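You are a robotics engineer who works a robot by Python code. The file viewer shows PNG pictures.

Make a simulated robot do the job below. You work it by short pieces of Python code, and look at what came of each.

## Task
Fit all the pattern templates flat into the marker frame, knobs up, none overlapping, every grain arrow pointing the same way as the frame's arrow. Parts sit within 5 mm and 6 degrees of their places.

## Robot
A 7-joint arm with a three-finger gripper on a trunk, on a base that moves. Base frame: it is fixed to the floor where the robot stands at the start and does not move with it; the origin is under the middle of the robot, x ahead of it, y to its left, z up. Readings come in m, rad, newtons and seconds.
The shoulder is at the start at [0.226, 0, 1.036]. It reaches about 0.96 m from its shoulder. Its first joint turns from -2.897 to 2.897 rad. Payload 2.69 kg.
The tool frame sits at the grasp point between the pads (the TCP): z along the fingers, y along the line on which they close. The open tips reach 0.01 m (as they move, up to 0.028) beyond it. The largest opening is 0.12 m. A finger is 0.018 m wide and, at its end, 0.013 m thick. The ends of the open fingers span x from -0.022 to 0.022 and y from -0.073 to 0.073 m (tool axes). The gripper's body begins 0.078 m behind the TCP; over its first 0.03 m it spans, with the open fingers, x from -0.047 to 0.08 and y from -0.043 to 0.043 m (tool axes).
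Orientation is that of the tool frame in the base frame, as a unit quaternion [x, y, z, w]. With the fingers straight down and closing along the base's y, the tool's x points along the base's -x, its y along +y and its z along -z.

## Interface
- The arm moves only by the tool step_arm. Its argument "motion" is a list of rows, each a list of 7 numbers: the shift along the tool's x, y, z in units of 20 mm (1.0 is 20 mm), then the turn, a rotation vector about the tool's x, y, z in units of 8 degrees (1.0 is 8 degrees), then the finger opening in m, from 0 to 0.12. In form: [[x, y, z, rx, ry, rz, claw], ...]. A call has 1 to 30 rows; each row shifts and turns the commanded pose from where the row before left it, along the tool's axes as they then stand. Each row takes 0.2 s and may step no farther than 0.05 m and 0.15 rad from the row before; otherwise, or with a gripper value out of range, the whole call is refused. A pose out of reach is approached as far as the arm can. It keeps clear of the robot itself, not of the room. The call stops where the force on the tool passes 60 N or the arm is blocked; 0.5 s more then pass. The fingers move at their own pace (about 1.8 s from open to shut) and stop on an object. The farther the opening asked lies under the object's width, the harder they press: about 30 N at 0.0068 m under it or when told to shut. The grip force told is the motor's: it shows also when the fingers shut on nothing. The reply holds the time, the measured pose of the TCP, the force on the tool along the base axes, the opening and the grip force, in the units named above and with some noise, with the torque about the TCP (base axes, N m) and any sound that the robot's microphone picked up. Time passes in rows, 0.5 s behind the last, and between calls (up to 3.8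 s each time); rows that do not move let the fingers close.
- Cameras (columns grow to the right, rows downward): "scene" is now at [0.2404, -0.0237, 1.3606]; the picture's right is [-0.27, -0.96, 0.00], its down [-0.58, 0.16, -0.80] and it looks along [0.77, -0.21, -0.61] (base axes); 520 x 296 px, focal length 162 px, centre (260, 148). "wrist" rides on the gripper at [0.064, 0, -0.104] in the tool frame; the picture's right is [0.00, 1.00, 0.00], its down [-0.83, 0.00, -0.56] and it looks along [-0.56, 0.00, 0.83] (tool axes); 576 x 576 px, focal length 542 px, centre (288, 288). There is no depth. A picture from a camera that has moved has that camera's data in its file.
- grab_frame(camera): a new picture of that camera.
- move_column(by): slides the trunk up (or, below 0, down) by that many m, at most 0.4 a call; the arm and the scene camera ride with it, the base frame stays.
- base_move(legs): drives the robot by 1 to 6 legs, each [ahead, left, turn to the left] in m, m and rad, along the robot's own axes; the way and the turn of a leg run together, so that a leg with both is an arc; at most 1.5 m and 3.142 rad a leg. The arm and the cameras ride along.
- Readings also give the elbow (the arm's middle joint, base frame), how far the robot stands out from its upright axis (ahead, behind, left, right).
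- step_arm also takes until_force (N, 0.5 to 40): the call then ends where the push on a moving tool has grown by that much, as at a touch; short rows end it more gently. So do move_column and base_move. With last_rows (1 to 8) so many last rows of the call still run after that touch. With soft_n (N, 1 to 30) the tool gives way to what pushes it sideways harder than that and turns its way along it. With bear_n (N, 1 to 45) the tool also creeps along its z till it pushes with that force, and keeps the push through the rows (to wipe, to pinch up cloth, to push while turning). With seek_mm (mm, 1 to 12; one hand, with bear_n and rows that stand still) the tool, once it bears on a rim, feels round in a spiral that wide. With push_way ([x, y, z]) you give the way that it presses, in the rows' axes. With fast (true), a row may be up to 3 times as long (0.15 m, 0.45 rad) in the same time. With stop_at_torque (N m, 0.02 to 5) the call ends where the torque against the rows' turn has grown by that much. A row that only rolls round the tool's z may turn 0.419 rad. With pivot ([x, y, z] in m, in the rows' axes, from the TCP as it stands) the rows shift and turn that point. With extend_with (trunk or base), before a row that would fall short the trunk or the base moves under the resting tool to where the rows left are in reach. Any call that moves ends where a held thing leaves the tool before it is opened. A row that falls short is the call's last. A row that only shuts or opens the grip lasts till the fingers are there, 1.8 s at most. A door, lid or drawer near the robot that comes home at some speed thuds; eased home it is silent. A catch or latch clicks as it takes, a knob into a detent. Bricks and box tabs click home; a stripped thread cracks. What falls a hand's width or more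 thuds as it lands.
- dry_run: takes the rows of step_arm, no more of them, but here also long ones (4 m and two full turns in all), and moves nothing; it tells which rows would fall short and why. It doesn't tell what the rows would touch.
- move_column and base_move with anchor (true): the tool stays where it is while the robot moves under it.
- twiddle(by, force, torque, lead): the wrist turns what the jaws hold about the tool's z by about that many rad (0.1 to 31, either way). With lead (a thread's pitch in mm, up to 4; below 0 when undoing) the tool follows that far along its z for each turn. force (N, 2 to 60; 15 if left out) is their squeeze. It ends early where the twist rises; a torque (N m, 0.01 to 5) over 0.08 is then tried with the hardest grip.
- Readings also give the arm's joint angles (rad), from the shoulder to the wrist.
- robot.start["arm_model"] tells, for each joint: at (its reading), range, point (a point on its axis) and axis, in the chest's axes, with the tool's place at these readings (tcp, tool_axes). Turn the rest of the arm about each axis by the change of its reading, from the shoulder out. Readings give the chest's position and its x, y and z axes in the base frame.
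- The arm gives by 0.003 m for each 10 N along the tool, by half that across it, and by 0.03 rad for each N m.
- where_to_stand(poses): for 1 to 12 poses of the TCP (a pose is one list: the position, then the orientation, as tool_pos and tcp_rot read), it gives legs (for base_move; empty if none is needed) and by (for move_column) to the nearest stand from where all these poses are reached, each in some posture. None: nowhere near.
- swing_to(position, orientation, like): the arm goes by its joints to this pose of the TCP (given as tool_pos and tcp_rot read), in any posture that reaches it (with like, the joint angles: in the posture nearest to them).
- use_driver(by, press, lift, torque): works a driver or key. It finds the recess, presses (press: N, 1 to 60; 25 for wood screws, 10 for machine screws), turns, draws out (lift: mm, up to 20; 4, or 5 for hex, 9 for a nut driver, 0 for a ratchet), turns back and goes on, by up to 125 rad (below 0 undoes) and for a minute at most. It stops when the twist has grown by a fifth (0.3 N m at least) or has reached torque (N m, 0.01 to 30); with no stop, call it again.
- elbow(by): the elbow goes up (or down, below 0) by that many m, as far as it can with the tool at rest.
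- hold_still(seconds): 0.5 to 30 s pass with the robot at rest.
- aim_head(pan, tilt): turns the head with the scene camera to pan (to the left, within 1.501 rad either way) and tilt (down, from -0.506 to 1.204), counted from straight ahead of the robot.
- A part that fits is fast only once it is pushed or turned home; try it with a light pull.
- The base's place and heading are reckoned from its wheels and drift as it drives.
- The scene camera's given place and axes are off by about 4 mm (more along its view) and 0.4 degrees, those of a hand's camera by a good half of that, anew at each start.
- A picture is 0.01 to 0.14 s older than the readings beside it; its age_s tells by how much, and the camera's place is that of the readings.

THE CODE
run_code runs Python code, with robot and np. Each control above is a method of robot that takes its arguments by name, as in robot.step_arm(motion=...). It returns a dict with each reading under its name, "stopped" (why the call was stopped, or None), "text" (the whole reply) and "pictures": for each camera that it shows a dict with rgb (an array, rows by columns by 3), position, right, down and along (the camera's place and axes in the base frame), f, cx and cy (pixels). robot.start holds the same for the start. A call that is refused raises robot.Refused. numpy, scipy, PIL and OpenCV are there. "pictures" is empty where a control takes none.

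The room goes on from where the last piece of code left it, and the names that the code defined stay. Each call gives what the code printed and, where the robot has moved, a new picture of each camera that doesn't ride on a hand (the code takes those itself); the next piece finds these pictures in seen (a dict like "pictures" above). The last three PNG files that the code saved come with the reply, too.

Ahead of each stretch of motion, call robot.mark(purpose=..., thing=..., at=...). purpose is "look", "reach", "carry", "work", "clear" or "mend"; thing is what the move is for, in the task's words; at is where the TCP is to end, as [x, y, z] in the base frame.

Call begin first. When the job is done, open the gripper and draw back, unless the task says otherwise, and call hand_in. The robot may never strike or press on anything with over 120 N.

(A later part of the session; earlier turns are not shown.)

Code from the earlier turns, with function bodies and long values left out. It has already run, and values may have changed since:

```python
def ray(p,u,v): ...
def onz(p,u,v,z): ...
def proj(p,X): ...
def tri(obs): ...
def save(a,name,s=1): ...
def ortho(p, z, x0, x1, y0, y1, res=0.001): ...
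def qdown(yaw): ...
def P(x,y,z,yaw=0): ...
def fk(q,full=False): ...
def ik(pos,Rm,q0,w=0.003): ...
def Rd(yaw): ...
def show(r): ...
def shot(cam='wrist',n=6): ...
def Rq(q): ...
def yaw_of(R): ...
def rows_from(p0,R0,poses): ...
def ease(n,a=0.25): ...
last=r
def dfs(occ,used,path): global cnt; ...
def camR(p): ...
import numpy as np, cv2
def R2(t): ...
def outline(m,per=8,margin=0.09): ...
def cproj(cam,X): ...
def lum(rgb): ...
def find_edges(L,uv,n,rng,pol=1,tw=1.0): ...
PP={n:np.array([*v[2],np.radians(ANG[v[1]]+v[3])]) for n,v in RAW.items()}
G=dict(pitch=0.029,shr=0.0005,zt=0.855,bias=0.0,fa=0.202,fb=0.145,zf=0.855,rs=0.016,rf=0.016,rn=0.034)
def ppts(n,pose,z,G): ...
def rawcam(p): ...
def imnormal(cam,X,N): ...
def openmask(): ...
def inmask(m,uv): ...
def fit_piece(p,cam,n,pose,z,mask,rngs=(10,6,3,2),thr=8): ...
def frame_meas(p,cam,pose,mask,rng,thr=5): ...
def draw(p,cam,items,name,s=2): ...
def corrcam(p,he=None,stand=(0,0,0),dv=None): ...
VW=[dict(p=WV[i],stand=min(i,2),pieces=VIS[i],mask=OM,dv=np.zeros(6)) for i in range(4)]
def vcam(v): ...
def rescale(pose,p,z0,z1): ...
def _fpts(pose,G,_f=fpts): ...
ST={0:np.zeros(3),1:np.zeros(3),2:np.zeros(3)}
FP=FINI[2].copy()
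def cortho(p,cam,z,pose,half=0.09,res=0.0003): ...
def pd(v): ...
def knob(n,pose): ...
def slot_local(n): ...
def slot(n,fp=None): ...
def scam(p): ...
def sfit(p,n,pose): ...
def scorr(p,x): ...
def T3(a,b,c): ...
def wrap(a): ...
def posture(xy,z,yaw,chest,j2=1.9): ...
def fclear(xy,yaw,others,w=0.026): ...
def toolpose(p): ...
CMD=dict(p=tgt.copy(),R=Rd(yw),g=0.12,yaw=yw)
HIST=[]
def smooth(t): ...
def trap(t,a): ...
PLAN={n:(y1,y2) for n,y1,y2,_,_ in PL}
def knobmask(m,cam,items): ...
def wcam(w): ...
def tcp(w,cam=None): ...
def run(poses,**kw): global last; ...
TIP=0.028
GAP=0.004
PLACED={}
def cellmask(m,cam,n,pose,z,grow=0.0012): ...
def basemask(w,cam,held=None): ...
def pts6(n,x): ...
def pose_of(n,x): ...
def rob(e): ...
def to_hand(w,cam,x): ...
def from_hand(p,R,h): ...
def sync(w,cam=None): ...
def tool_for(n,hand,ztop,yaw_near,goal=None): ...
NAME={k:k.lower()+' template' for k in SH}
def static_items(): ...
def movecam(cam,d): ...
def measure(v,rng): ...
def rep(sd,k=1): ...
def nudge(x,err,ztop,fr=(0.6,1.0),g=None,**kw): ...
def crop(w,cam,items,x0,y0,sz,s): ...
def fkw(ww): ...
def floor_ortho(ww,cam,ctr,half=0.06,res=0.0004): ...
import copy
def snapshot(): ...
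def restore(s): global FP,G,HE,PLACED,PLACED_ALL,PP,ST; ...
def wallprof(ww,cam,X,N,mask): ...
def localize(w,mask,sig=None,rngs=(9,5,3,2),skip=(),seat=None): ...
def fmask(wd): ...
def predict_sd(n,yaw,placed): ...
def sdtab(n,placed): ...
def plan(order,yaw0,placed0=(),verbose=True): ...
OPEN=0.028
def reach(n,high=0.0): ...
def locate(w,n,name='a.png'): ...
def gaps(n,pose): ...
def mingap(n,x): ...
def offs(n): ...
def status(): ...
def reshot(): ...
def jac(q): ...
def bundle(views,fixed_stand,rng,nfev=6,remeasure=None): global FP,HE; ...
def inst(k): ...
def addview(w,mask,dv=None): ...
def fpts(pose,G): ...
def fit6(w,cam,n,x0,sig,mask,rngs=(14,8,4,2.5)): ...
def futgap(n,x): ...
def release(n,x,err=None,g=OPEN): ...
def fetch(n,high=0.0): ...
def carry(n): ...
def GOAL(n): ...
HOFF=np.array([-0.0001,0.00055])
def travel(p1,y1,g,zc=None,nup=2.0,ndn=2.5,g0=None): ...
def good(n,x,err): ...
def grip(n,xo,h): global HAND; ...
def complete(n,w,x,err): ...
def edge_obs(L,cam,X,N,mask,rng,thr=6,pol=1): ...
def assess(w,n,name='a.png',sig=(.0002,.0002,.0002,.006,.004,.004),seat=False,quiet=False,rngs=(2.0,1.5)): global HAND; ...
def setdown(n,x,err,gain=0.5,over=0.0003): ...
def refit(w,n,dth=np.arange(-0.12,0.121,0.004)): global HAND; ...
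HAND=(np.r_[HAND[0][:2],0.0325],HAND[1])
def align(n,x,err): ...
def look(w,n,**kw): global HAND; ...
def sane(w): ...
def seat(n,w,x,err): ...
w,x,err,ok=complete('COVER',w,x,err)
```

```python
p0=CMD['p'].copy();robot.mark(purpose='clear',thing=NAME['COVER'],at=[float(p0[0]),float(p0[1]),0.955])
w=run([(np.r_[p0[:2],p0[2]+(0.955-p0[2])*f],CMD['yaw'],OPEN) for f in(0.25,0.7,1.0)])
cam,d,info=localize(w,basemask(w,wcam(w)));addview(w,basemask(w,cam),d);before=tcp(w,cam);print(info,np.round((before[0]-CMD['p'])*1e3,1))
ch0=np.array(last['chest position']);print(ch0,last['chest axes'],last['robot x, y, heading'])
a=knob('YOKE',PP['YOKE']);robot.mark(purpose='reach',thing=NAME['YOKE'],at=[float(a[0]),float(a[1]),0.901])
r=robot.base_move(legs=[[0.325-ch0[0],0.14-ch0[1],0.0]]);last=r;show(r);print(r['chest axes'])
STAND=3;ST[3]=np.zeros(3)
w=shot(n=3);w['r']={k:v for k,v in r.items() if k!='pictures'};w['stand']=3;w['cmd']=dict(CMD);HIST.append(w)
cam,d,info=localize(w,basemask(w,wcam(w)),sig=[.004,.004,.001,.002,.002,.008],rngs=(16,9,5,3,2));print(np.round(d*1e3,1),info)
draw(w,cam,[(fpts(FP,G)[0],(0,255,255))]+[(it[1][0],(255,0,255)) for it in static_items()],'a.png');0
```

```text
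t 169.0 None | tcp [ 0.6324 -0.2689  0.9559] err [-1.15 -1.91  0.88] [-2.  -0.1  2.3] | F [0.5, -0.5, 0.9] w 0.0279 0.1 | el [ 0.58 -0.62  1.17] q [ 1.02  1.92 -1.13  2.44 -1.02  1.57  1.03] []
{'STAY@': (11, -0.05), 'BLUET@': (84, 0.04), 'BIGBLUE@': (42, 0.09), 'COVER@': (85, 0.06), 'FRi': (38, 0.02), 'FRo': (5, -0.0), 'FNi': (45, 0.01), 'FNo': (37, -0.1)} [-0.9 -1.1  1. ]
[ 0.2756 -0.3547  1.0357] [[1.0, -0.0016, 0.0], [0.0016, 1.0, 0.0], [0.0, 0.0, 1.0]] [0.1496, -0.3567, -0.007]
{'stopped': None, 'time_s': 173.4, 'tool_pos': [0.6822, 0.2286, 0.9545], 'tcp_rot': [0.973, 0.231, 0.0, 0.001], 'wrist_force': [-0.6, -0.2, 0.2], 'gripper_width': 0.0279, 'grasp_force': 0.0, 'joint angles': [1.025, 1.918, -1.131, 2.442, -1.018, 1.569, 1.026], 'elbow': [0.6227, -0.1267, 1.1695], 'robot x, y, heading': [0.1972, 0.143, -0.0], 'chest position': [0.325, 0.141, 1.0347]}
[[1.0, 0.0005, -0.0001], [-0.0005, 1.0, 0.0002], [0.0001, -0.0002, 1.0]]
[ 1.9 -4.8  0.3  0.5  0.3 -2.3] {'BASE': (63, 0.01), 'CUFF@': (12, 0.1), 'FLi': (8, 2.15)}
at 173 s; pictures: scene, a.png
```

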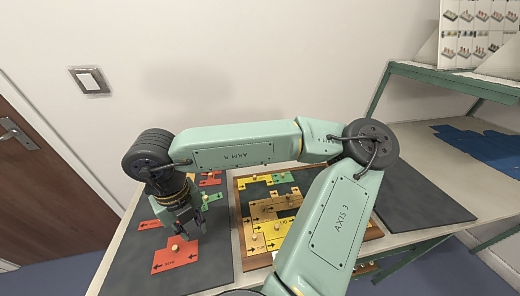

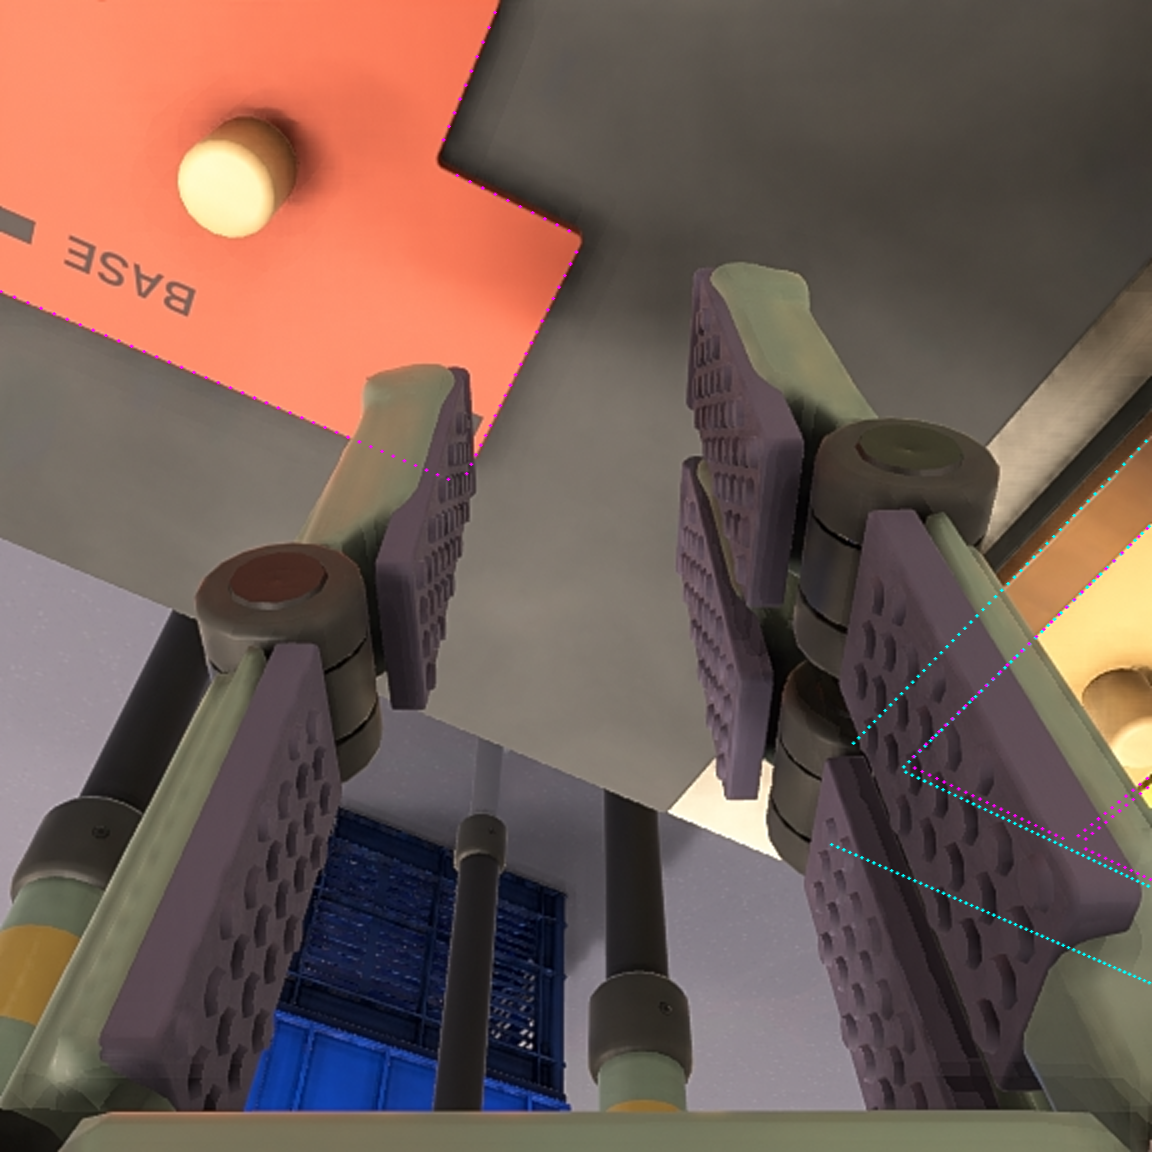

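```python
o_=np.array([0.75,-0.1]);C0=wcam(w)[0];ST[3]=np.r_[cam[0][:2]-(R2(d[5])@(C0[:2]-o_)+o_),d[5]];print(ST[3])
addview(w,basemask(w,cam));pv,Rv=tcp(w,cam)
yerr=wrap(yaw_of(before[1])-CMD['yaw']);print(yerr)
CMD['yaw']+=wrap(yaw_of(Rv)-yerr*0.5-CMD['yaw']);CMD['R']=Rd(CMD['yaw']);CMD['p']=pv-[0.0007,0,0.0008];OFFS=np.zeros(3)
sd=bundle(VW,2,3,remeasure=3);print(ST)
REST=['YOKE','BASE','TAB','FRONT','H','GREENP','TANL']
print(plan(REST,CMD['yaw'],list(PLACED)))
w=reach('YOKE');xo,h=locate(w,'YOKE','g.png')
```

```text
[ 0.0011 -0.0048 -0.0023]
0.0032769253088673622
{0: array([ 0.0019, -0.0012,  0.0034]), 1: array([-0.    , -0.0005,  0.0017]), 2: array([0., 0., 0.]), 3: array([ 0.0011, -0.0048, -0.0022])}
YOKE     -130 -310 84.4 11.9 0.65 2.65 0.13
BASE     -235 -59 138.4 22.4 2.65 -2.0 0.07
TAB      -115 -36 65.7 26.2 0.04 -2.28 0.11
FRONT    -120 -30 66.2 41.7 0.05 -2.62 0.11
H        -25 -22 155.2 24.1 -1.78 -2.07 0.09
GREENP   -15 -108 77.6 10.1 -1.88 -0.79 0.11
TANL     -70 19 1000.0 26.4 -1.32 -2.59 0.16
15.268287735134933
t 175.5 None | tcp [0.7741 0.3315 0.903 ] err [1.16 0.9  1.72] [-5.3  5.1  3.2] | F [-0.8, 0.1, 0.1] w 0.0279 0.0 | el [ 0.73 -0.02  1.15] q [ 0.59  1.87 -1.45  2.12 -1.25  1.52  0.66] []
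   locate YOKE (75, 75) 0.08 vs map [0.52 0.06 0.86 1.93] in hand [-0.91  0.61 32.87]
at 175 s; pictures: scene, g.png
```

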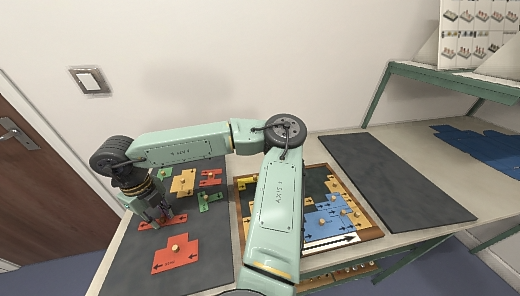

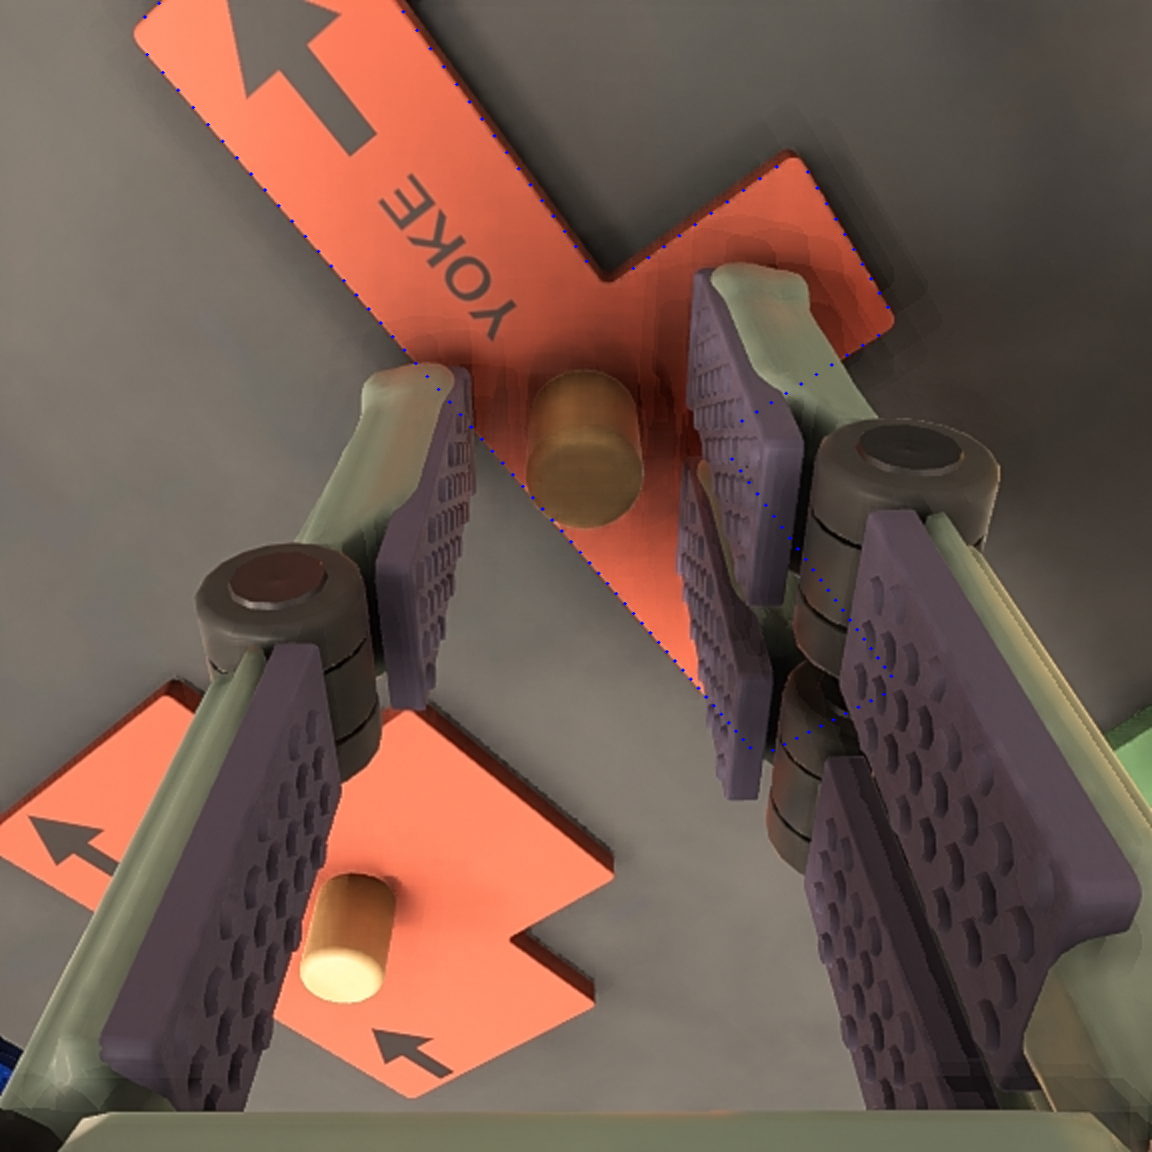

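```python
addview(w,w['mask']); w=grip('YOKE',xo,h); w=carry('YOKE'); x,err=look(w,'YOKE')
```

```text
t 176.2 None | tcp [0.7744 0.3313 0.903 ] err [1.44 0.78 1.7 ] [2.2 1.3 3.1] | F [-0.7, -0.5, -0.8] w 0.014 20.9 | el [ 0.73 -0.02  1.15] q [ 0.6   1.86 -1.45  2.12 -1.25  1.52  0.66] ['mean force: [-0.02, -0.18, -0.12]']
   gripped (69, 69) 0.07 hand [-0.99  0.45 32.68] turned -13.8 tilt [-5.  -1.9]
t 182.3 None | tcp [ 0.6969 -0.0915  0.9066] err [-0.16  0.77  0.55] [ 1.3  3.9 -4.9] | F [-0.2, 0.4, 0.2] w 0.014 20.2 | el [ 0.35 -0.19  1.16] q [ 1.89  1.92 -1.41  2.26 -1.2   1.47  2.63] []
   held (55, 56) 0.09 hand [-1.   0.5 32.6] slip [-0.   0.   0.1 -2.7 -0.1 -0.2] loc [ 0.1 -1.   0.4  1.  -2.2  0.2] {'BIGBLUE@': (50, -0.11), 'WING@': (34, -0.09), 'LID@': (19, -0.12), 'TANU@': (60, 0.04), 'FACING@': (20, -0.05), 'PATCH@': (31, 0.02), 'COLLAR@': (87, 0.04), 'STRAP@': (62, 0.02), 'FFi': (7, -0.42), 'FFo': (4, -0.1)}
   -> YOKE off [ 0.08 -0.   -7.4 ] sd [0.02 0.03 0.05 0.24] over seat 9.15 tilt [9.3 4.7]
      of 68 min gap 0.62 vis-cmd [ 0.18 -0.1   1.14]
at 182 s; pictures: scene, a.png
```

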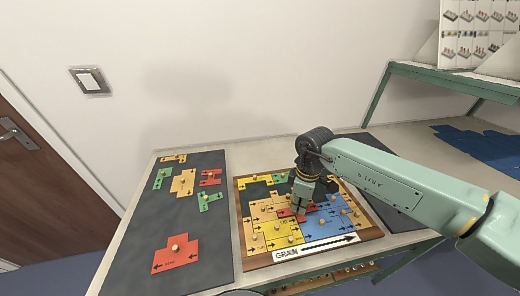

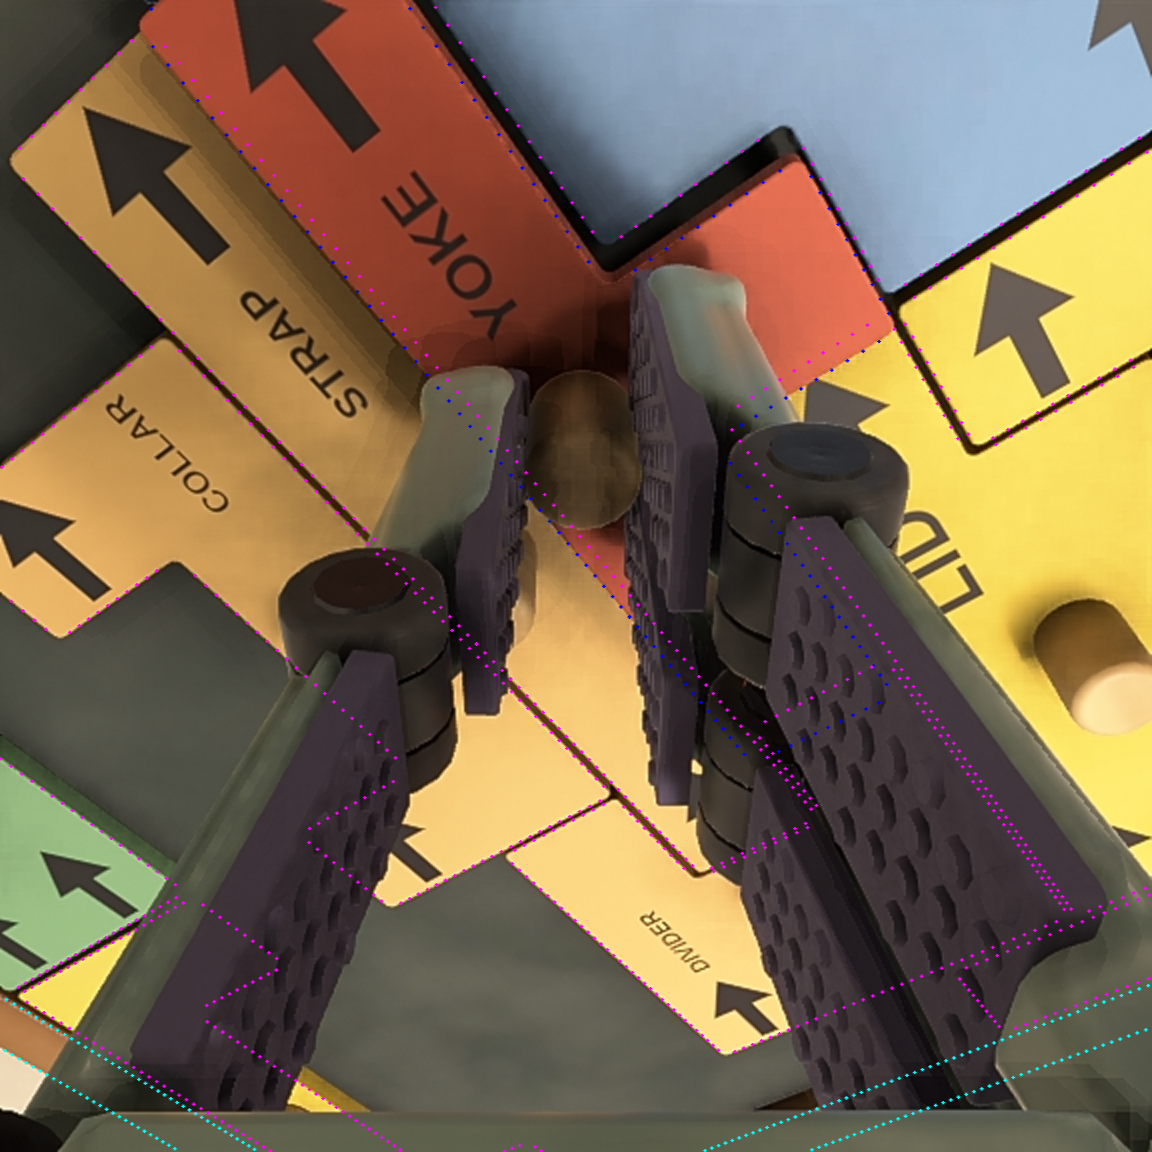

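```python
w,x,err,ok=complete('YOKE',w,x,err); print(ok)
```

```text
t 183.3 None | tcp [ 0.6964 -0.0911  0.8986] err [-0.43  1.12  1.48] [2.2 3.3 2.2] | F [-0.2, -0.3, -0.5] w 0.014 21.0 | el [ 0.35 -0.19  1.16] q [ 1.89  1.91 -1.43  2.27 -1.22  1.46  2.62] []
   held (68, 68) 0.08 hand [-1.   0.5 32.8] slip [ 0.1  0.  -0.2 -0.1 -1.1  1.5] loc [-0.3 -0.9 -0.1  0.4 -1.4 -2.6] {'BIGBLUE@': (34, -0.03), 'WING@': (32, -0.16), 'LID@': (24, -0.12), 'TANU@': (64, 0.01), 'FACING@': (16, -0.03), 'PATCH@': (26, 0.01), 'COLLAR@': (81, 0.04), 'STRAP@': (91, 0.03), 'FFi': (5, -0.77)}
   -> YOKE off [-0.75  0.31  1.18] sd [0.03 0.03 0.05 0.26] over seat 0.41 tilt [8.4 6.5]
      of 68 min gap 0.36 vis-cmd [-0.46  0.17  1.43]
      future gap 2.00 goal-slot [ 0.02 -0.49  1.41]
t 184.1 None | tcp [ 0.6964 -0.0911  0.8987] err [-0.42  1.12  1.58] [2.1 3.2 2.3] | F [0.0, 0.4, 0.1] w 0.0281 0.0 | el [ 0.35 -0.19  1.16] q [ 1.89  1.91 -1.43  2.27 -1.22  1.46  2.62] ['mean force: [-0.36, -0.04, 0.06]']
   released: change [-0.1  -0.24 -0.79] dv [ 0.1 -0.3 -0.   0.  -0.4 -1.3] {'BIGBLUE@': '39/49', 'WING@': '26/26', 'LID@': '14/14', 'TANU@': '72/72', 'PATCH@': '10/10', 'COLLAR@': '82/82', 'STRAP@': '106/106', 'YOKE@': '75/76'}
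   placed: FLAP(0.1 -0.7 -3) STAY(-0.0 -0.2 2) BLUET(0.3 -0.6 5) BIGBLUE(0.2 -0.8 -3) WING(0.1 -0.0 2) LID(0.1 -0.2 2) CUFF(0.1 0.8 -2) TANU(-0.3 -0.8 2) FACING(0.3 0.3 -2) PATCH(0.3 -0.1 4) COLLAR(-0.2 -0.4 -0) STRAP(-0.2 -0.5 4) COVER(0.1 -0.5 4) YOKE(-0.8 -0.4 2)
True
at 184 s; pictures: scene, a.png, r.png
```

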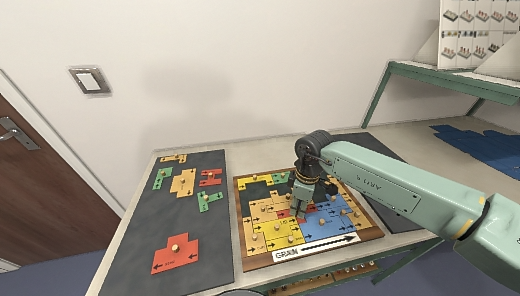

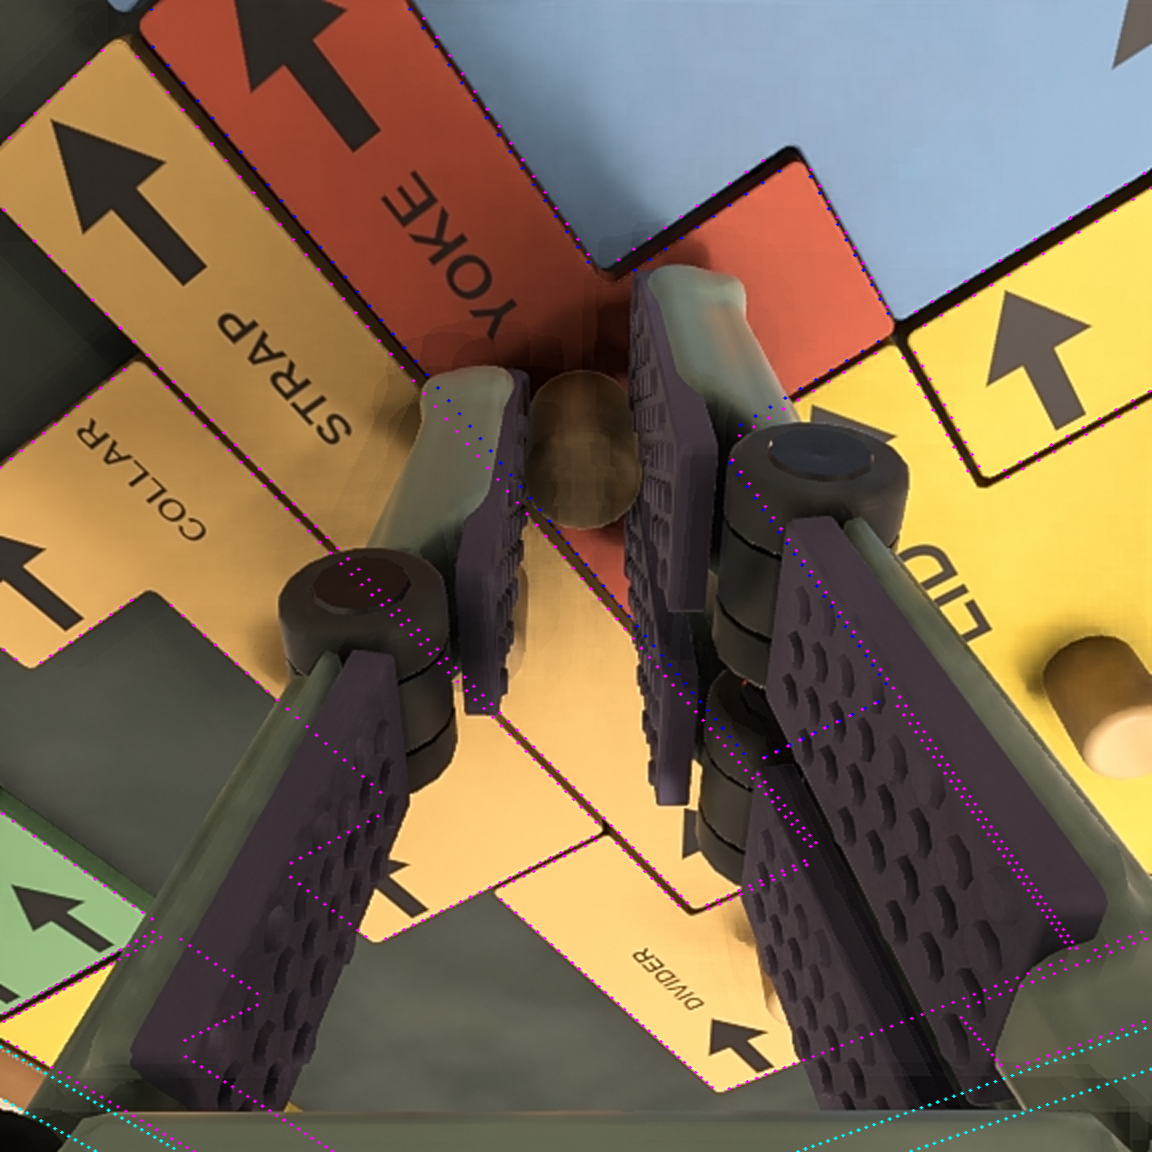

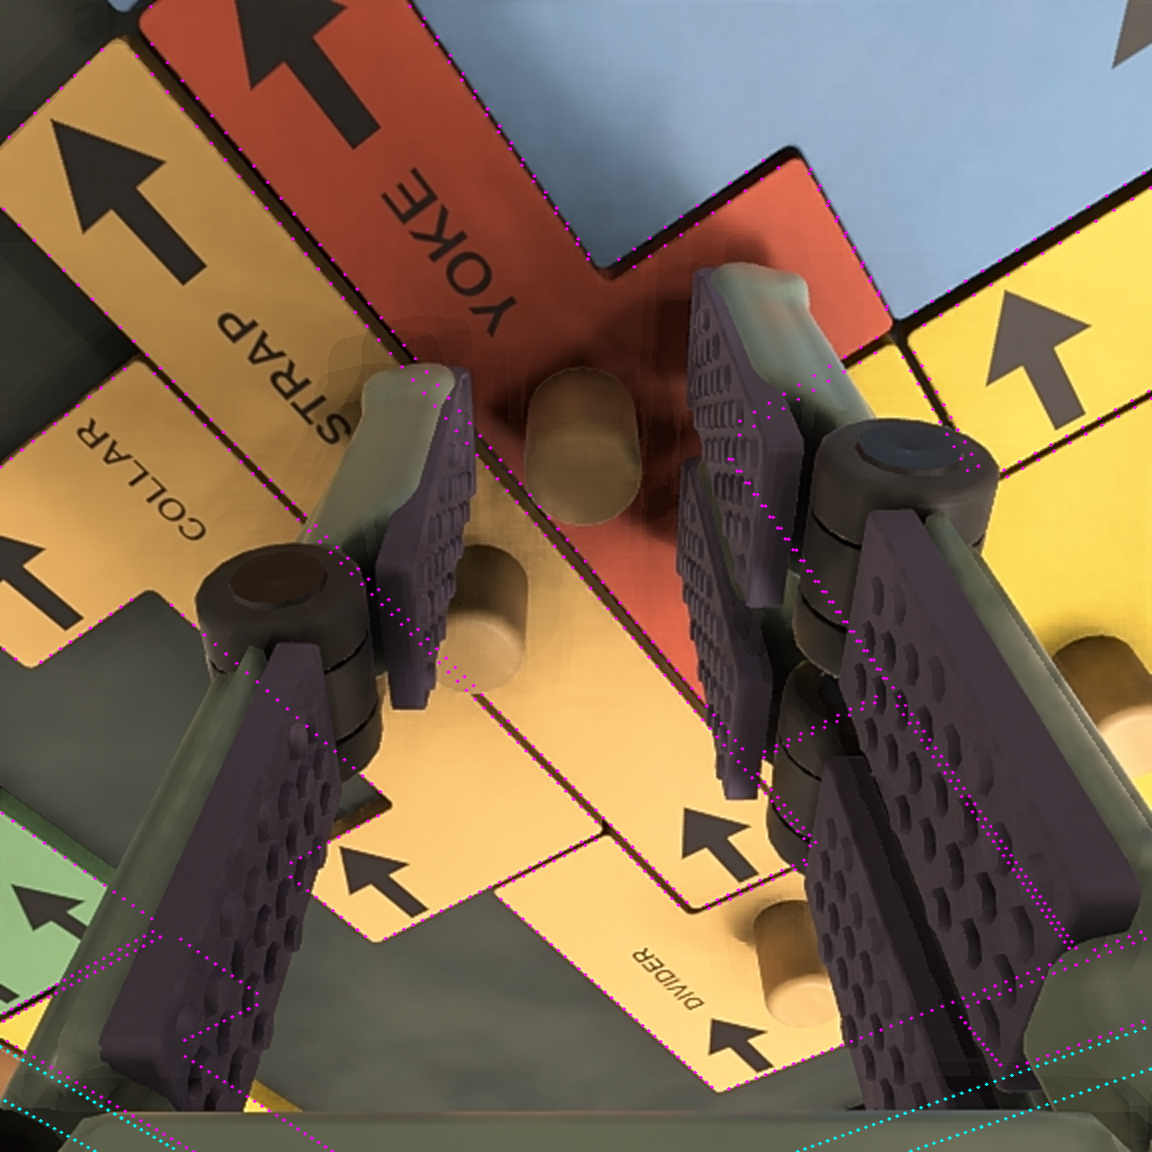

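```python
print(REST, CMD, OFFS)
for n in REST: print(n, PLAN.get(n))
import inspect
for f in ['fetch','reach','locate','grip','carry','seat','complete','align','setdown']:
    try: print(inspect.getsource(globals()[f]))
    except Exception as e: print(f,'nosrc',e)
```

```text
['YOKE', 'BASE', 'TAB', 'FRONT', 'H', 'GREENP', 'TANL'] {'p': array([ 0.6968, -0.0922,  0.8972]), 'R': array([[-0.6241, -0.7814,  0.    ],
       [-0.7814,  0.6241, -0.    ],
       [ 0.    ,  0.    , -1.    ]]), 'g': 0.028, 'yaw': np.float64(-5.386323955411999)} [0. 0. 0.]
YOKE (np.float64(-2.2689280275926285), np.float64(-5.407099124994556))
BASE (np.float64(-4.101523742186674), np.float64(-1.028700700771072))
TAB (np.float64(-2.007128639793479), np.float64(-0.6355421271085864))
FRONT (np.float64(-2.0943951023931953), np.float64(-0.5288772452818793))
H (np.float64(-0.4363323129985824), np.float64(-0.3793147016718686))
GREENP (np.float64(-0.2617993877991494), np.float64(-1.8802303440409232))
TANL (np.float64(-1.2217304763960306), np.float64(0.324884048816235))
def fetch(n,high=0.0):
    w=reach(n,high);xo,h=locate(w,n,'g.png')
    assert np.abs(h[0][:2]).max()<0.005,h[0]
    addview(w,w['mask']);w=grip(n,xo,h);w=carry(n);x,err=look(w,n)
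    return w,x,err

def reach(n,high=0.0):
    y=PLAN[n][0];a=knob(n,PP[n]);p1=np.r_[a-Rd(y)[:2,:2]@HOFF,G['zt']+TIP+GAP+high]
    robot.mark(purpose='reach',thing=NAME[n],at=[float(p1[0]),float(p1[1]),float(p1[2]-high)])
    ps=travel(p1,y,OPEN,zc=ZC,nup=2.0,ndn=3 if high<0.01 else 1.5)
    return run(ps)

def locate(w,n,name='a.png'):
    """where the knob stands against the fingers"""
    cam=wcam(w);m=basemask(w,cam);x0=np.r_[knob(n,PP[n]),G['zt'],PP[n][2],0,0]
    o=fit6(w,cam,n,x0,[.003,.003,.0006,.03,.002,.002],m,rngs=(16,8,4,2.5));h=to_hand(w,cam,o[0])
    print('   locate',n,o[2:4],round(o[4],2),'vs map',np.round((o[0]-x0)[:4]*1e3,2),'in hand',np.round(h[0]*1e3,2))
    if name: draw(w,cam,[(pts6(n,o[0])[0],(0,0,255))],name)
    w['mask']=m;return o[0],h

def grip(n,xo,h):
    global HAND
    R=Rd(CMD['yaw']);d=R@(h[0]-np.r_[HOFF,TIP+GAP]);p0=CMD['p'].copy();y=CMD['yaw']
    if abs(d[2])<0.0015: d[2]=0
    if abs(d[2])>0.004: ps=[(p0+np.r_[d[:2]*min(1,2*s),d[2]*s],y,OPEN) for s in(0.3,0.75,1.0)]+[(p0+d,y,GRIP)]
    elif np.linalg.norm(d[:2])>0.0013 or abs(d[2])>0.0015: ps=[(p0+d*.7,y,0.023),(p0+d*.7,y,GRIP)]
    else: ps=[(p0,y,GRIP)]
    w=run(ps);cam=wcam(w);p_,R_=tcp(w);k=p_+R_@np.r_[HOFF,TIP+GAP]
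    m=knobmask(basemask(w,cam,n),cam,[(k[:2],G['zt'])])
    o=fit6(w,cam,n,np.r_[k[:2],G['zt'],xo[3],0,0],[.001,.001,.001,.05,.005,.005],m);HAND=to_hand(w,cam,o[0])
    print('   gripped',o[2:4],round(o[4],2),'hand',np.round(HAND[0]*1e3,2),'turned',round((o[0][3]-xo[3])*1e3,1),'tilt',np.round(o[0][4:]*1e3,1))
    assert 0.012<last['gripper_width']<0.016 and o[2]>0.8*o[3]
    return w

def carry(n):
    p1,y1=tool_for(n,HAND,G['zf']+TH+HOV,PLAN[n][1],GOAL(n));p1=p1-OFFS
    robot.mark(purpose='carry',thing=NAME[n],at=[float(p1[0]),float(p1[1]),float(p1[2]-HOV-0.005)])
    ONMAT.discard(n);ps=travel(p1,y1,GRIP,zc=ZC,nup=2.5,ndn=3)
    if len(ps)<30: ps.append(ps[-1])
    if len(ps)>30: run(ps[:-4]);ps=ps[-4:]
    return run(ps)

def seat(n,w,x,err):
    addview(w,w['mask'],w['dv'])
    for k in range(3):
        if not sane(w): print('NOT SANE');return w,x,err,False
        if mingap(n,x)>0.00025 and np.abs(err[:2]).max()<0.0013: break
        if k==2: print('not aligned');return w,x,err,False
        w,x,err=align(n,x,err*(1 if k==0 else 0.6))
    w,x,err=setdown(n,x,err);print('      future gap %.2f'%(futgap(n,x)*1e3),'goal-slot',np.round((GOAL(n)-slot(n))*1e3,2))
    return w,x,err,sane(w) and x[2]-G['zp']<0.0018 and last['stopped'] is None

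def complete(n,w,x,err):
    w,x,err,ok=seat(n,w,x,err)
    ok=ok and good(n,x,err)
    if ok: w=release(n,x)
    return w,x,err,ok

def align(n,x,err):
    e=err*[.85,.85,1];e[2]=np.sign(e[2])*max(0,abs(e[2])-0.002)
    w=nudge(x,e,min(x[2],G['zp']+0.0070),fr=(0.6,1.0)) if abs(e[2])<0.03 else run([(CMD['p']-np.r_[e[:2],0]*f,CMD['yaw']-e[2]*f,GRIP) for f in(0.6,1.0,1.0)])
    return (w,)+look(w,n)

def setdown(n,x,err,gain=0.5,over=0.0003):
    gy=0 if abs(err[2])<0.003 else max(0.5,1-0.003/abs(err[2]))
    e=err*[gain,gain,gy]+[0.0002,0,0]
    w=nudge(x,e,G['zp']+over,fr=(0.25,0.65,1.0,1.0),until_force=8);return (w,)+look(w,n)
at 184 s; pictures: none, as the robot has not moved
```

```python
w,x,err=fetch('BASE')
```

```text
t 187.5 None | tcp [0.6768 0.2835 0.9024] err [-0.23  2.92  1.07] [-5.8 -1.9  3.7] | F [-1.1, -0.2, -0.1] w 0.0281 0.0 | el [ 0.69 -0.07  1.16] q [ 0.78  1.89 -1.32  2.45 -1.18  1.48  2.66] []
   locate BASE (100, 100) 0.1 vs map [-0.22  2.    0.5   0.77] in hand [ 0.46  1.02 32.57]
t 188.5 None | tcp [0.6768 0.2834 0.9024] err [-0.26  2.81  1.08] [-5.2 -2.4  3.3] | F [0.2, 0.3, -0.3] w 0.014 21.1 | el [ 0.69 -0.07  1.16] q [ 0.78  1.89 -1.32  2.45 -1.18  1.48  2.66] ['mean force: [-0.09, -0.11, -0.15]']
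   gripped (94, 94) 0.06 hand [ 0.16  0.48 32.64] turned 60.0 tilt [-0.5 -0.4]
t 190.4 stopped in row 8: the held thing left the tool; the commanded pose is now the measured one | tcp [0.7043 0.219  0.9367] err [-42.56 411.68  30.77] [    1.      0.7 -2591.2] | F [0.3, 0.1, 0.3] w 0.0061 0.1 | el [ 0.65 -0.13  1.12] q [ 0.96  1.75 -1.17  2.42 -1.15  1.69  2.05] ['stopped in row 8: the held thing left the tool; the commanded pose is now the measured one']
   slipped? 1 96
   refit [(1, 1, np.float64(-18.0)), (1, 1, np.float64(-14.5)), (1, 1, np.float64(-11.3)), (1, 1, np.float64(-8.3)), (1, 1, np.float64(-5.2)), (1, 1, np.float64(5.8))] [-0.03  0.68 32.65]
Traceback (most recent call last):
  File "code61", line 5, in fetch
    addview(w,w['mask']);w=grip(n,xo,h);w=carry(n);x,err=look(w,n)
                                                         ~~~~^^^^^
  File "code86", line 7, in look
    x,err=assess(w,n,**kw);cam=movecam(wcam(w),w['dv']);w['tot']=tot
          ~~~~~~^^^^^^^^^^
  File "code76", line 6, in assess
    m2=cellmask(m,cam,n,pose_of(n,o[0]),o[0][2],grow=0.0002);cam2,d,info=localize(w,m2,seat=HAND if seat else None)
                                                                         ~~~~~~~~^^^^^^^^^^^^^^^^^^^^^^^^^^^^^^^^^^
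  File "code40", line 16, in localize
    X,Q,Ns,B,Wt=map(np.concatenate,(Xs,Q,Ns,B,Wt));k=max(1,rng/3)
    ^^^^^^^^^^^
ValueError: need at least one array to concatenate
at 190 s; pictures: scene, g.png
```

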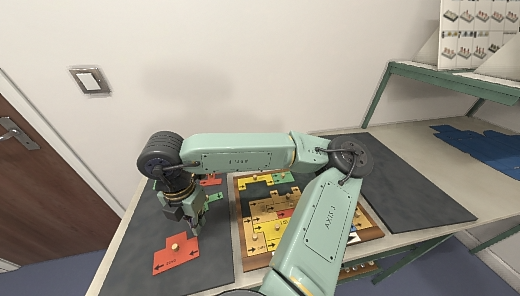

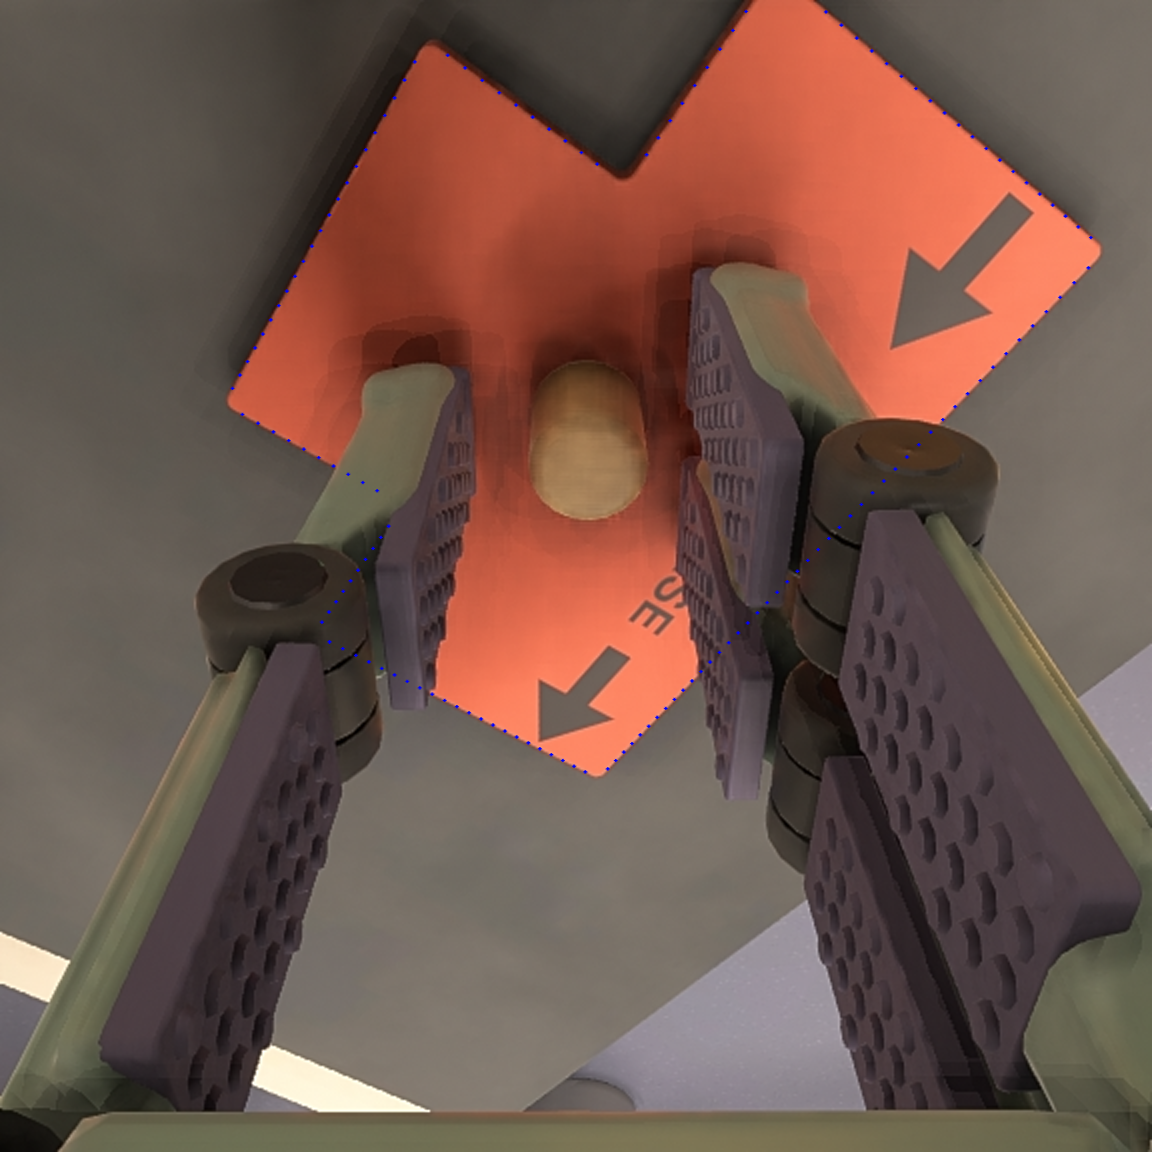

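```python
print(last['text'])
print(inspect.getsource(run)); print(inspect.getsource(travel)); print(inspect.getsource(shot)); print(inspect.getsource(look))
print(TIP,GAP,HOFF,HAND,PP['BASE'],knob('BASE',PP['BASE']))
ww=shot('wrist'); ss=shot('scene')
from PIL import Image
Image.fromarray(ww['rgb']).resize((1152,1152),Image.LANCZOS).save('a.png')
Image.fromarray(ss['rgb'][130:296,110:290]).resize((1080,996),Image.LANCZOS).save('b.png')
```

```text
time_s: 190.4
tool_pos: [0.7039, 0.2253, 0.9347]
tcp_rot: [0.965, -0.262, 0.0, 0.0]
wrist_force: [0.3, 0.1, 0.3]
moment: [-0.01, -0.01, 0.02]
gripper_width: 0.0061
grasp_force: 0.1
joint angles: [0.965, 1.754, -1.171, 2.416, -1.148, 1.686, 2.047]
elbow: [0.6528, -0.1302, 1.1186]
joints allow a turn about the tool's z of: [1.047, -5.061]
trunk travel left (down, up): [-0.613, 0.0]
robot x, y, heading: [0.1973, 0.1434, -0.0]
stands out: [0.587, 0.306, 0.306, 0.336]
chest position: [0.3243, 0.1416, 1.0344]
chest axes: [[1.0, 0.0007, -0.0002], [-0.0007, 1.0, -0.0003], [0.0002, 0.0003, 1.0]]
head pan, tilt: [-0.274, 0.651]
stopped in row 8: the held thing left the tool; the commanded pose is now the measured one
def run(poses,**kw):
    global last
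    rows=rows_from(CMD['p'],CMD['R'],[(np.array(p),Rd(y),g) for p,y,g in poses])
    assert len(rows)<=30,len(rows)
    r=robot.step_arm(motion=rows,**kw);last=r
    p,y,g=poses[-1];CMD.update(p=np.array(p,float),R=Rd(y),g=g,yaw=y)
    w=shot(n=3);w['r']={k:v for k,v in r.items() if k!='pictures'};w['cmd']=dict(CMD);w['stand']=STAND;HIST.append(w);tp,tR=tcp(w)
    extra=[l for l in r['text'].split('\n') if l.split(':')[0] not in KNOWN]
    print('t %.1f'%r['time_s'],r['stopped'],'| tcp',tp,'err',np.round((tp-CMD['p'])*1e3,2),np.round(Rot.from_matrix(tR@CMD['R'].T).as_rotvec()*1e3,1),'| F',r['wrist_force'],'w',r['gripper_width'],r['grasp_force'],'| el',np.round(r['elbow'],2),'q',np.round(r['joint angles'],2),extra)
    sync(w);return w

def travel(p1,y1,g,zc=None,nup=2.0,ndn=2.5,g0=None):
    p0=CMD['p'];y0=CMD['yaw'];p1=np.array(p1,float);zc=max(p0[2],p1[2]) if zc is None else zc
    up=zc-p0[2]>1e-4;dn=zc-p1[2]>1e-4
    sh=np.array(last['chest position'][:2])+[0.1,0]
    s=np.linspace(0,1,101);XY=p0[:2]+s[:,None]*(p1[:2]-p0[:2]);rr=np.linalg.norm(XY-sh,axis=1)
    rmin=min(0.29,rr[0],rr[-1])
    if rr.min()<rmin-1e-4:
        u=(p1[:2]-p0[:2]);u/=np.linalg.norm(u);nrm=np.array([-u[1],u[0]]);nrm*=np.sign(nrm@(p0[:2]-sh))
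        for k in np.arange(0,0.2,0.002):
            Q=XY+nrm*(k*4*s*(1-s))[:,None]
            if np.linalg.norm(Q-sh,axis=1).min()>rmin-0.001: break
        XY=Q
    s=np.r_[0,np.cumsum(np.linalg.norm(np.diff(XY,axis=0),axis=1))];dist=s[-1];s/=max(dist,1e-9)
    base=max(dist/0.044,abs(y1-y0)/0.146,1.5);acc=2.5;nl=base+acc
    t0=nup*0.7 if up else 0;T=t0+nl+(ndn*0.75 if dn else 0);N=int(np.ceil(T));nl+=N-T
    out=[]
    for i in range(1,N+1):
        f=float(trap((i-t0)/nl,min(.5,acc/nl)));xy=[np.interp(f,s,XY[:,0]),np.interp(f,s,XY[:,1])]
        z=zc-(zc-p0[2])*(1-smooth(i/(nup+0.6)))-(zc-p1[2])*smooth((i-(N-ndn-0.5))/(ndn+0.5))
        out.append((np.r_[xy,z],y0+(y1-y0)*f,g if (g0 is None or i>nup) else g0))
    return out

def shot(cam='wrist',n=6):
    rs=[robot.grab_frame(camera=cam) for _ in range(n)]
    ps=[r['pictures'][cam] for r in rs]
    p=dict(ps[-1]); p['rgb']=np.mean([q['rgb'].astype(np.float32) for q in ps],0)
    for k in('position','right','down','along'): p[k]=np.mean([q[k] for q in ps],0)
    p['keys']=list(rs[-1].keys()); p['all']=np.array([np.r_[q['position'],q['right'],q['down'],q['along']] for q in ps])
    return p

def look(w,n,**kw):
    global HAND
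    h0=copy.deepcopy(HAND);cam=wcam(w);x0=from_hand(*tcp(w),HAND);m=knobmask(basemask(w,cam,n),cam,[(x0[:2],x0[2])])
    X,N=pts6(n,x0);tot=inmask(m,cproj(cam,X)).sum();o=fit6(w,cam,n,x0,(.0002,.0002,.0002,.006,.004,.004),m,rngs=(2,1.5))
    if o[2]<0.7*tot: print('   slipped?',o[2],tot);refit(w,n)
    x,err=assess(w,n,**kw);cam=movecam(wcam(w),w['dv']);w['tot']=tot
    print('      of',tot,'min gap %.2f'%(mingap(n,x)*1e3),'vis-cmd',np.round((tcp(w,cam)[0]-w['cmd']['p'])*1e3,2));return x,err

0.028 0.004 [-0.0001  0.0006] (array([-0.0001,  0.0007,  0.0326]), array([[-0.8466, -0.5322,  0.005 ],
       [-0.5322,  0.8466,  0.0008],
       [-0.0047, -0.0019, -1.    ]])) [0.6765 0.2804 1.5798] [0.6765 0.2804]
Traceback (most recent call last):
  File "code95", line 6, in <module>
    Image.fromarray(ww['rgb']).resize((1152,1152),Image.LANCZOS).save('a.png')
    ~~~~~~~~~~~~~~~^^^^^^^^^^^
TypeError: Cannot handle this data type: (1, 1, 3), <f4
at 190 s; pictures: none, as the robot has not moved
```

```python
u8=lambda a:np.clip(a,0,255).astype(np.uint8)
Image.fromarray(u8(ww['rgb'])).resize((1152,1152),Image.LANCZOS).save('a.png')
Image.fromarray(u8(ss['rgb'][130:296,110:290])).resize((1080,996),Image.LANCZOS).save('b.png')
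wg=HIST[-2]
Image.fromarray(u8(wg['rgb'])).resize((1152,1152),Image.LANCZOS).save('c.png')
print(wg['r']['text'])
```

```text
time_s: 188.5
tool_pos: [0.6761, 0.2884, 0.9016]
tcp_rot: [0.888, -0.46, 0.002, 0.002]
wrist_force: [0.2, 0.3, -0.3]
mean force: [-0.09, -0.11, -0.15]
moment: [0.01, 0.0, 0.0]
gripper_width: 0.014
grasp_force: 21.1
joint angles: [0.775, 1.89, -1.319, 2.454, -1.178, 1.484, 2.656]
elbow: [0.6882, -0.0727, 1.1552]
joints allow a turn about the tool's z of: [0.349, -5.76]
trunk travel left (down, up): [-0.613, 0.001]
robot x, y, heading: [0.1972, 0.1432, -0.0]
stands out: [0.566, 0.306, 0.306, 0.306]
chest position: [0.3235, 0.1417, 1.0346]
chest axes: [[1.0, 0.0006, 0.0], [-0.0006, 1.0, 0.0], [0.0, 0.0, 1.0]]
head pan, tilt: [-0.274, 0.651]
at 190 s; pictures: a.png, b.png, c.png
```

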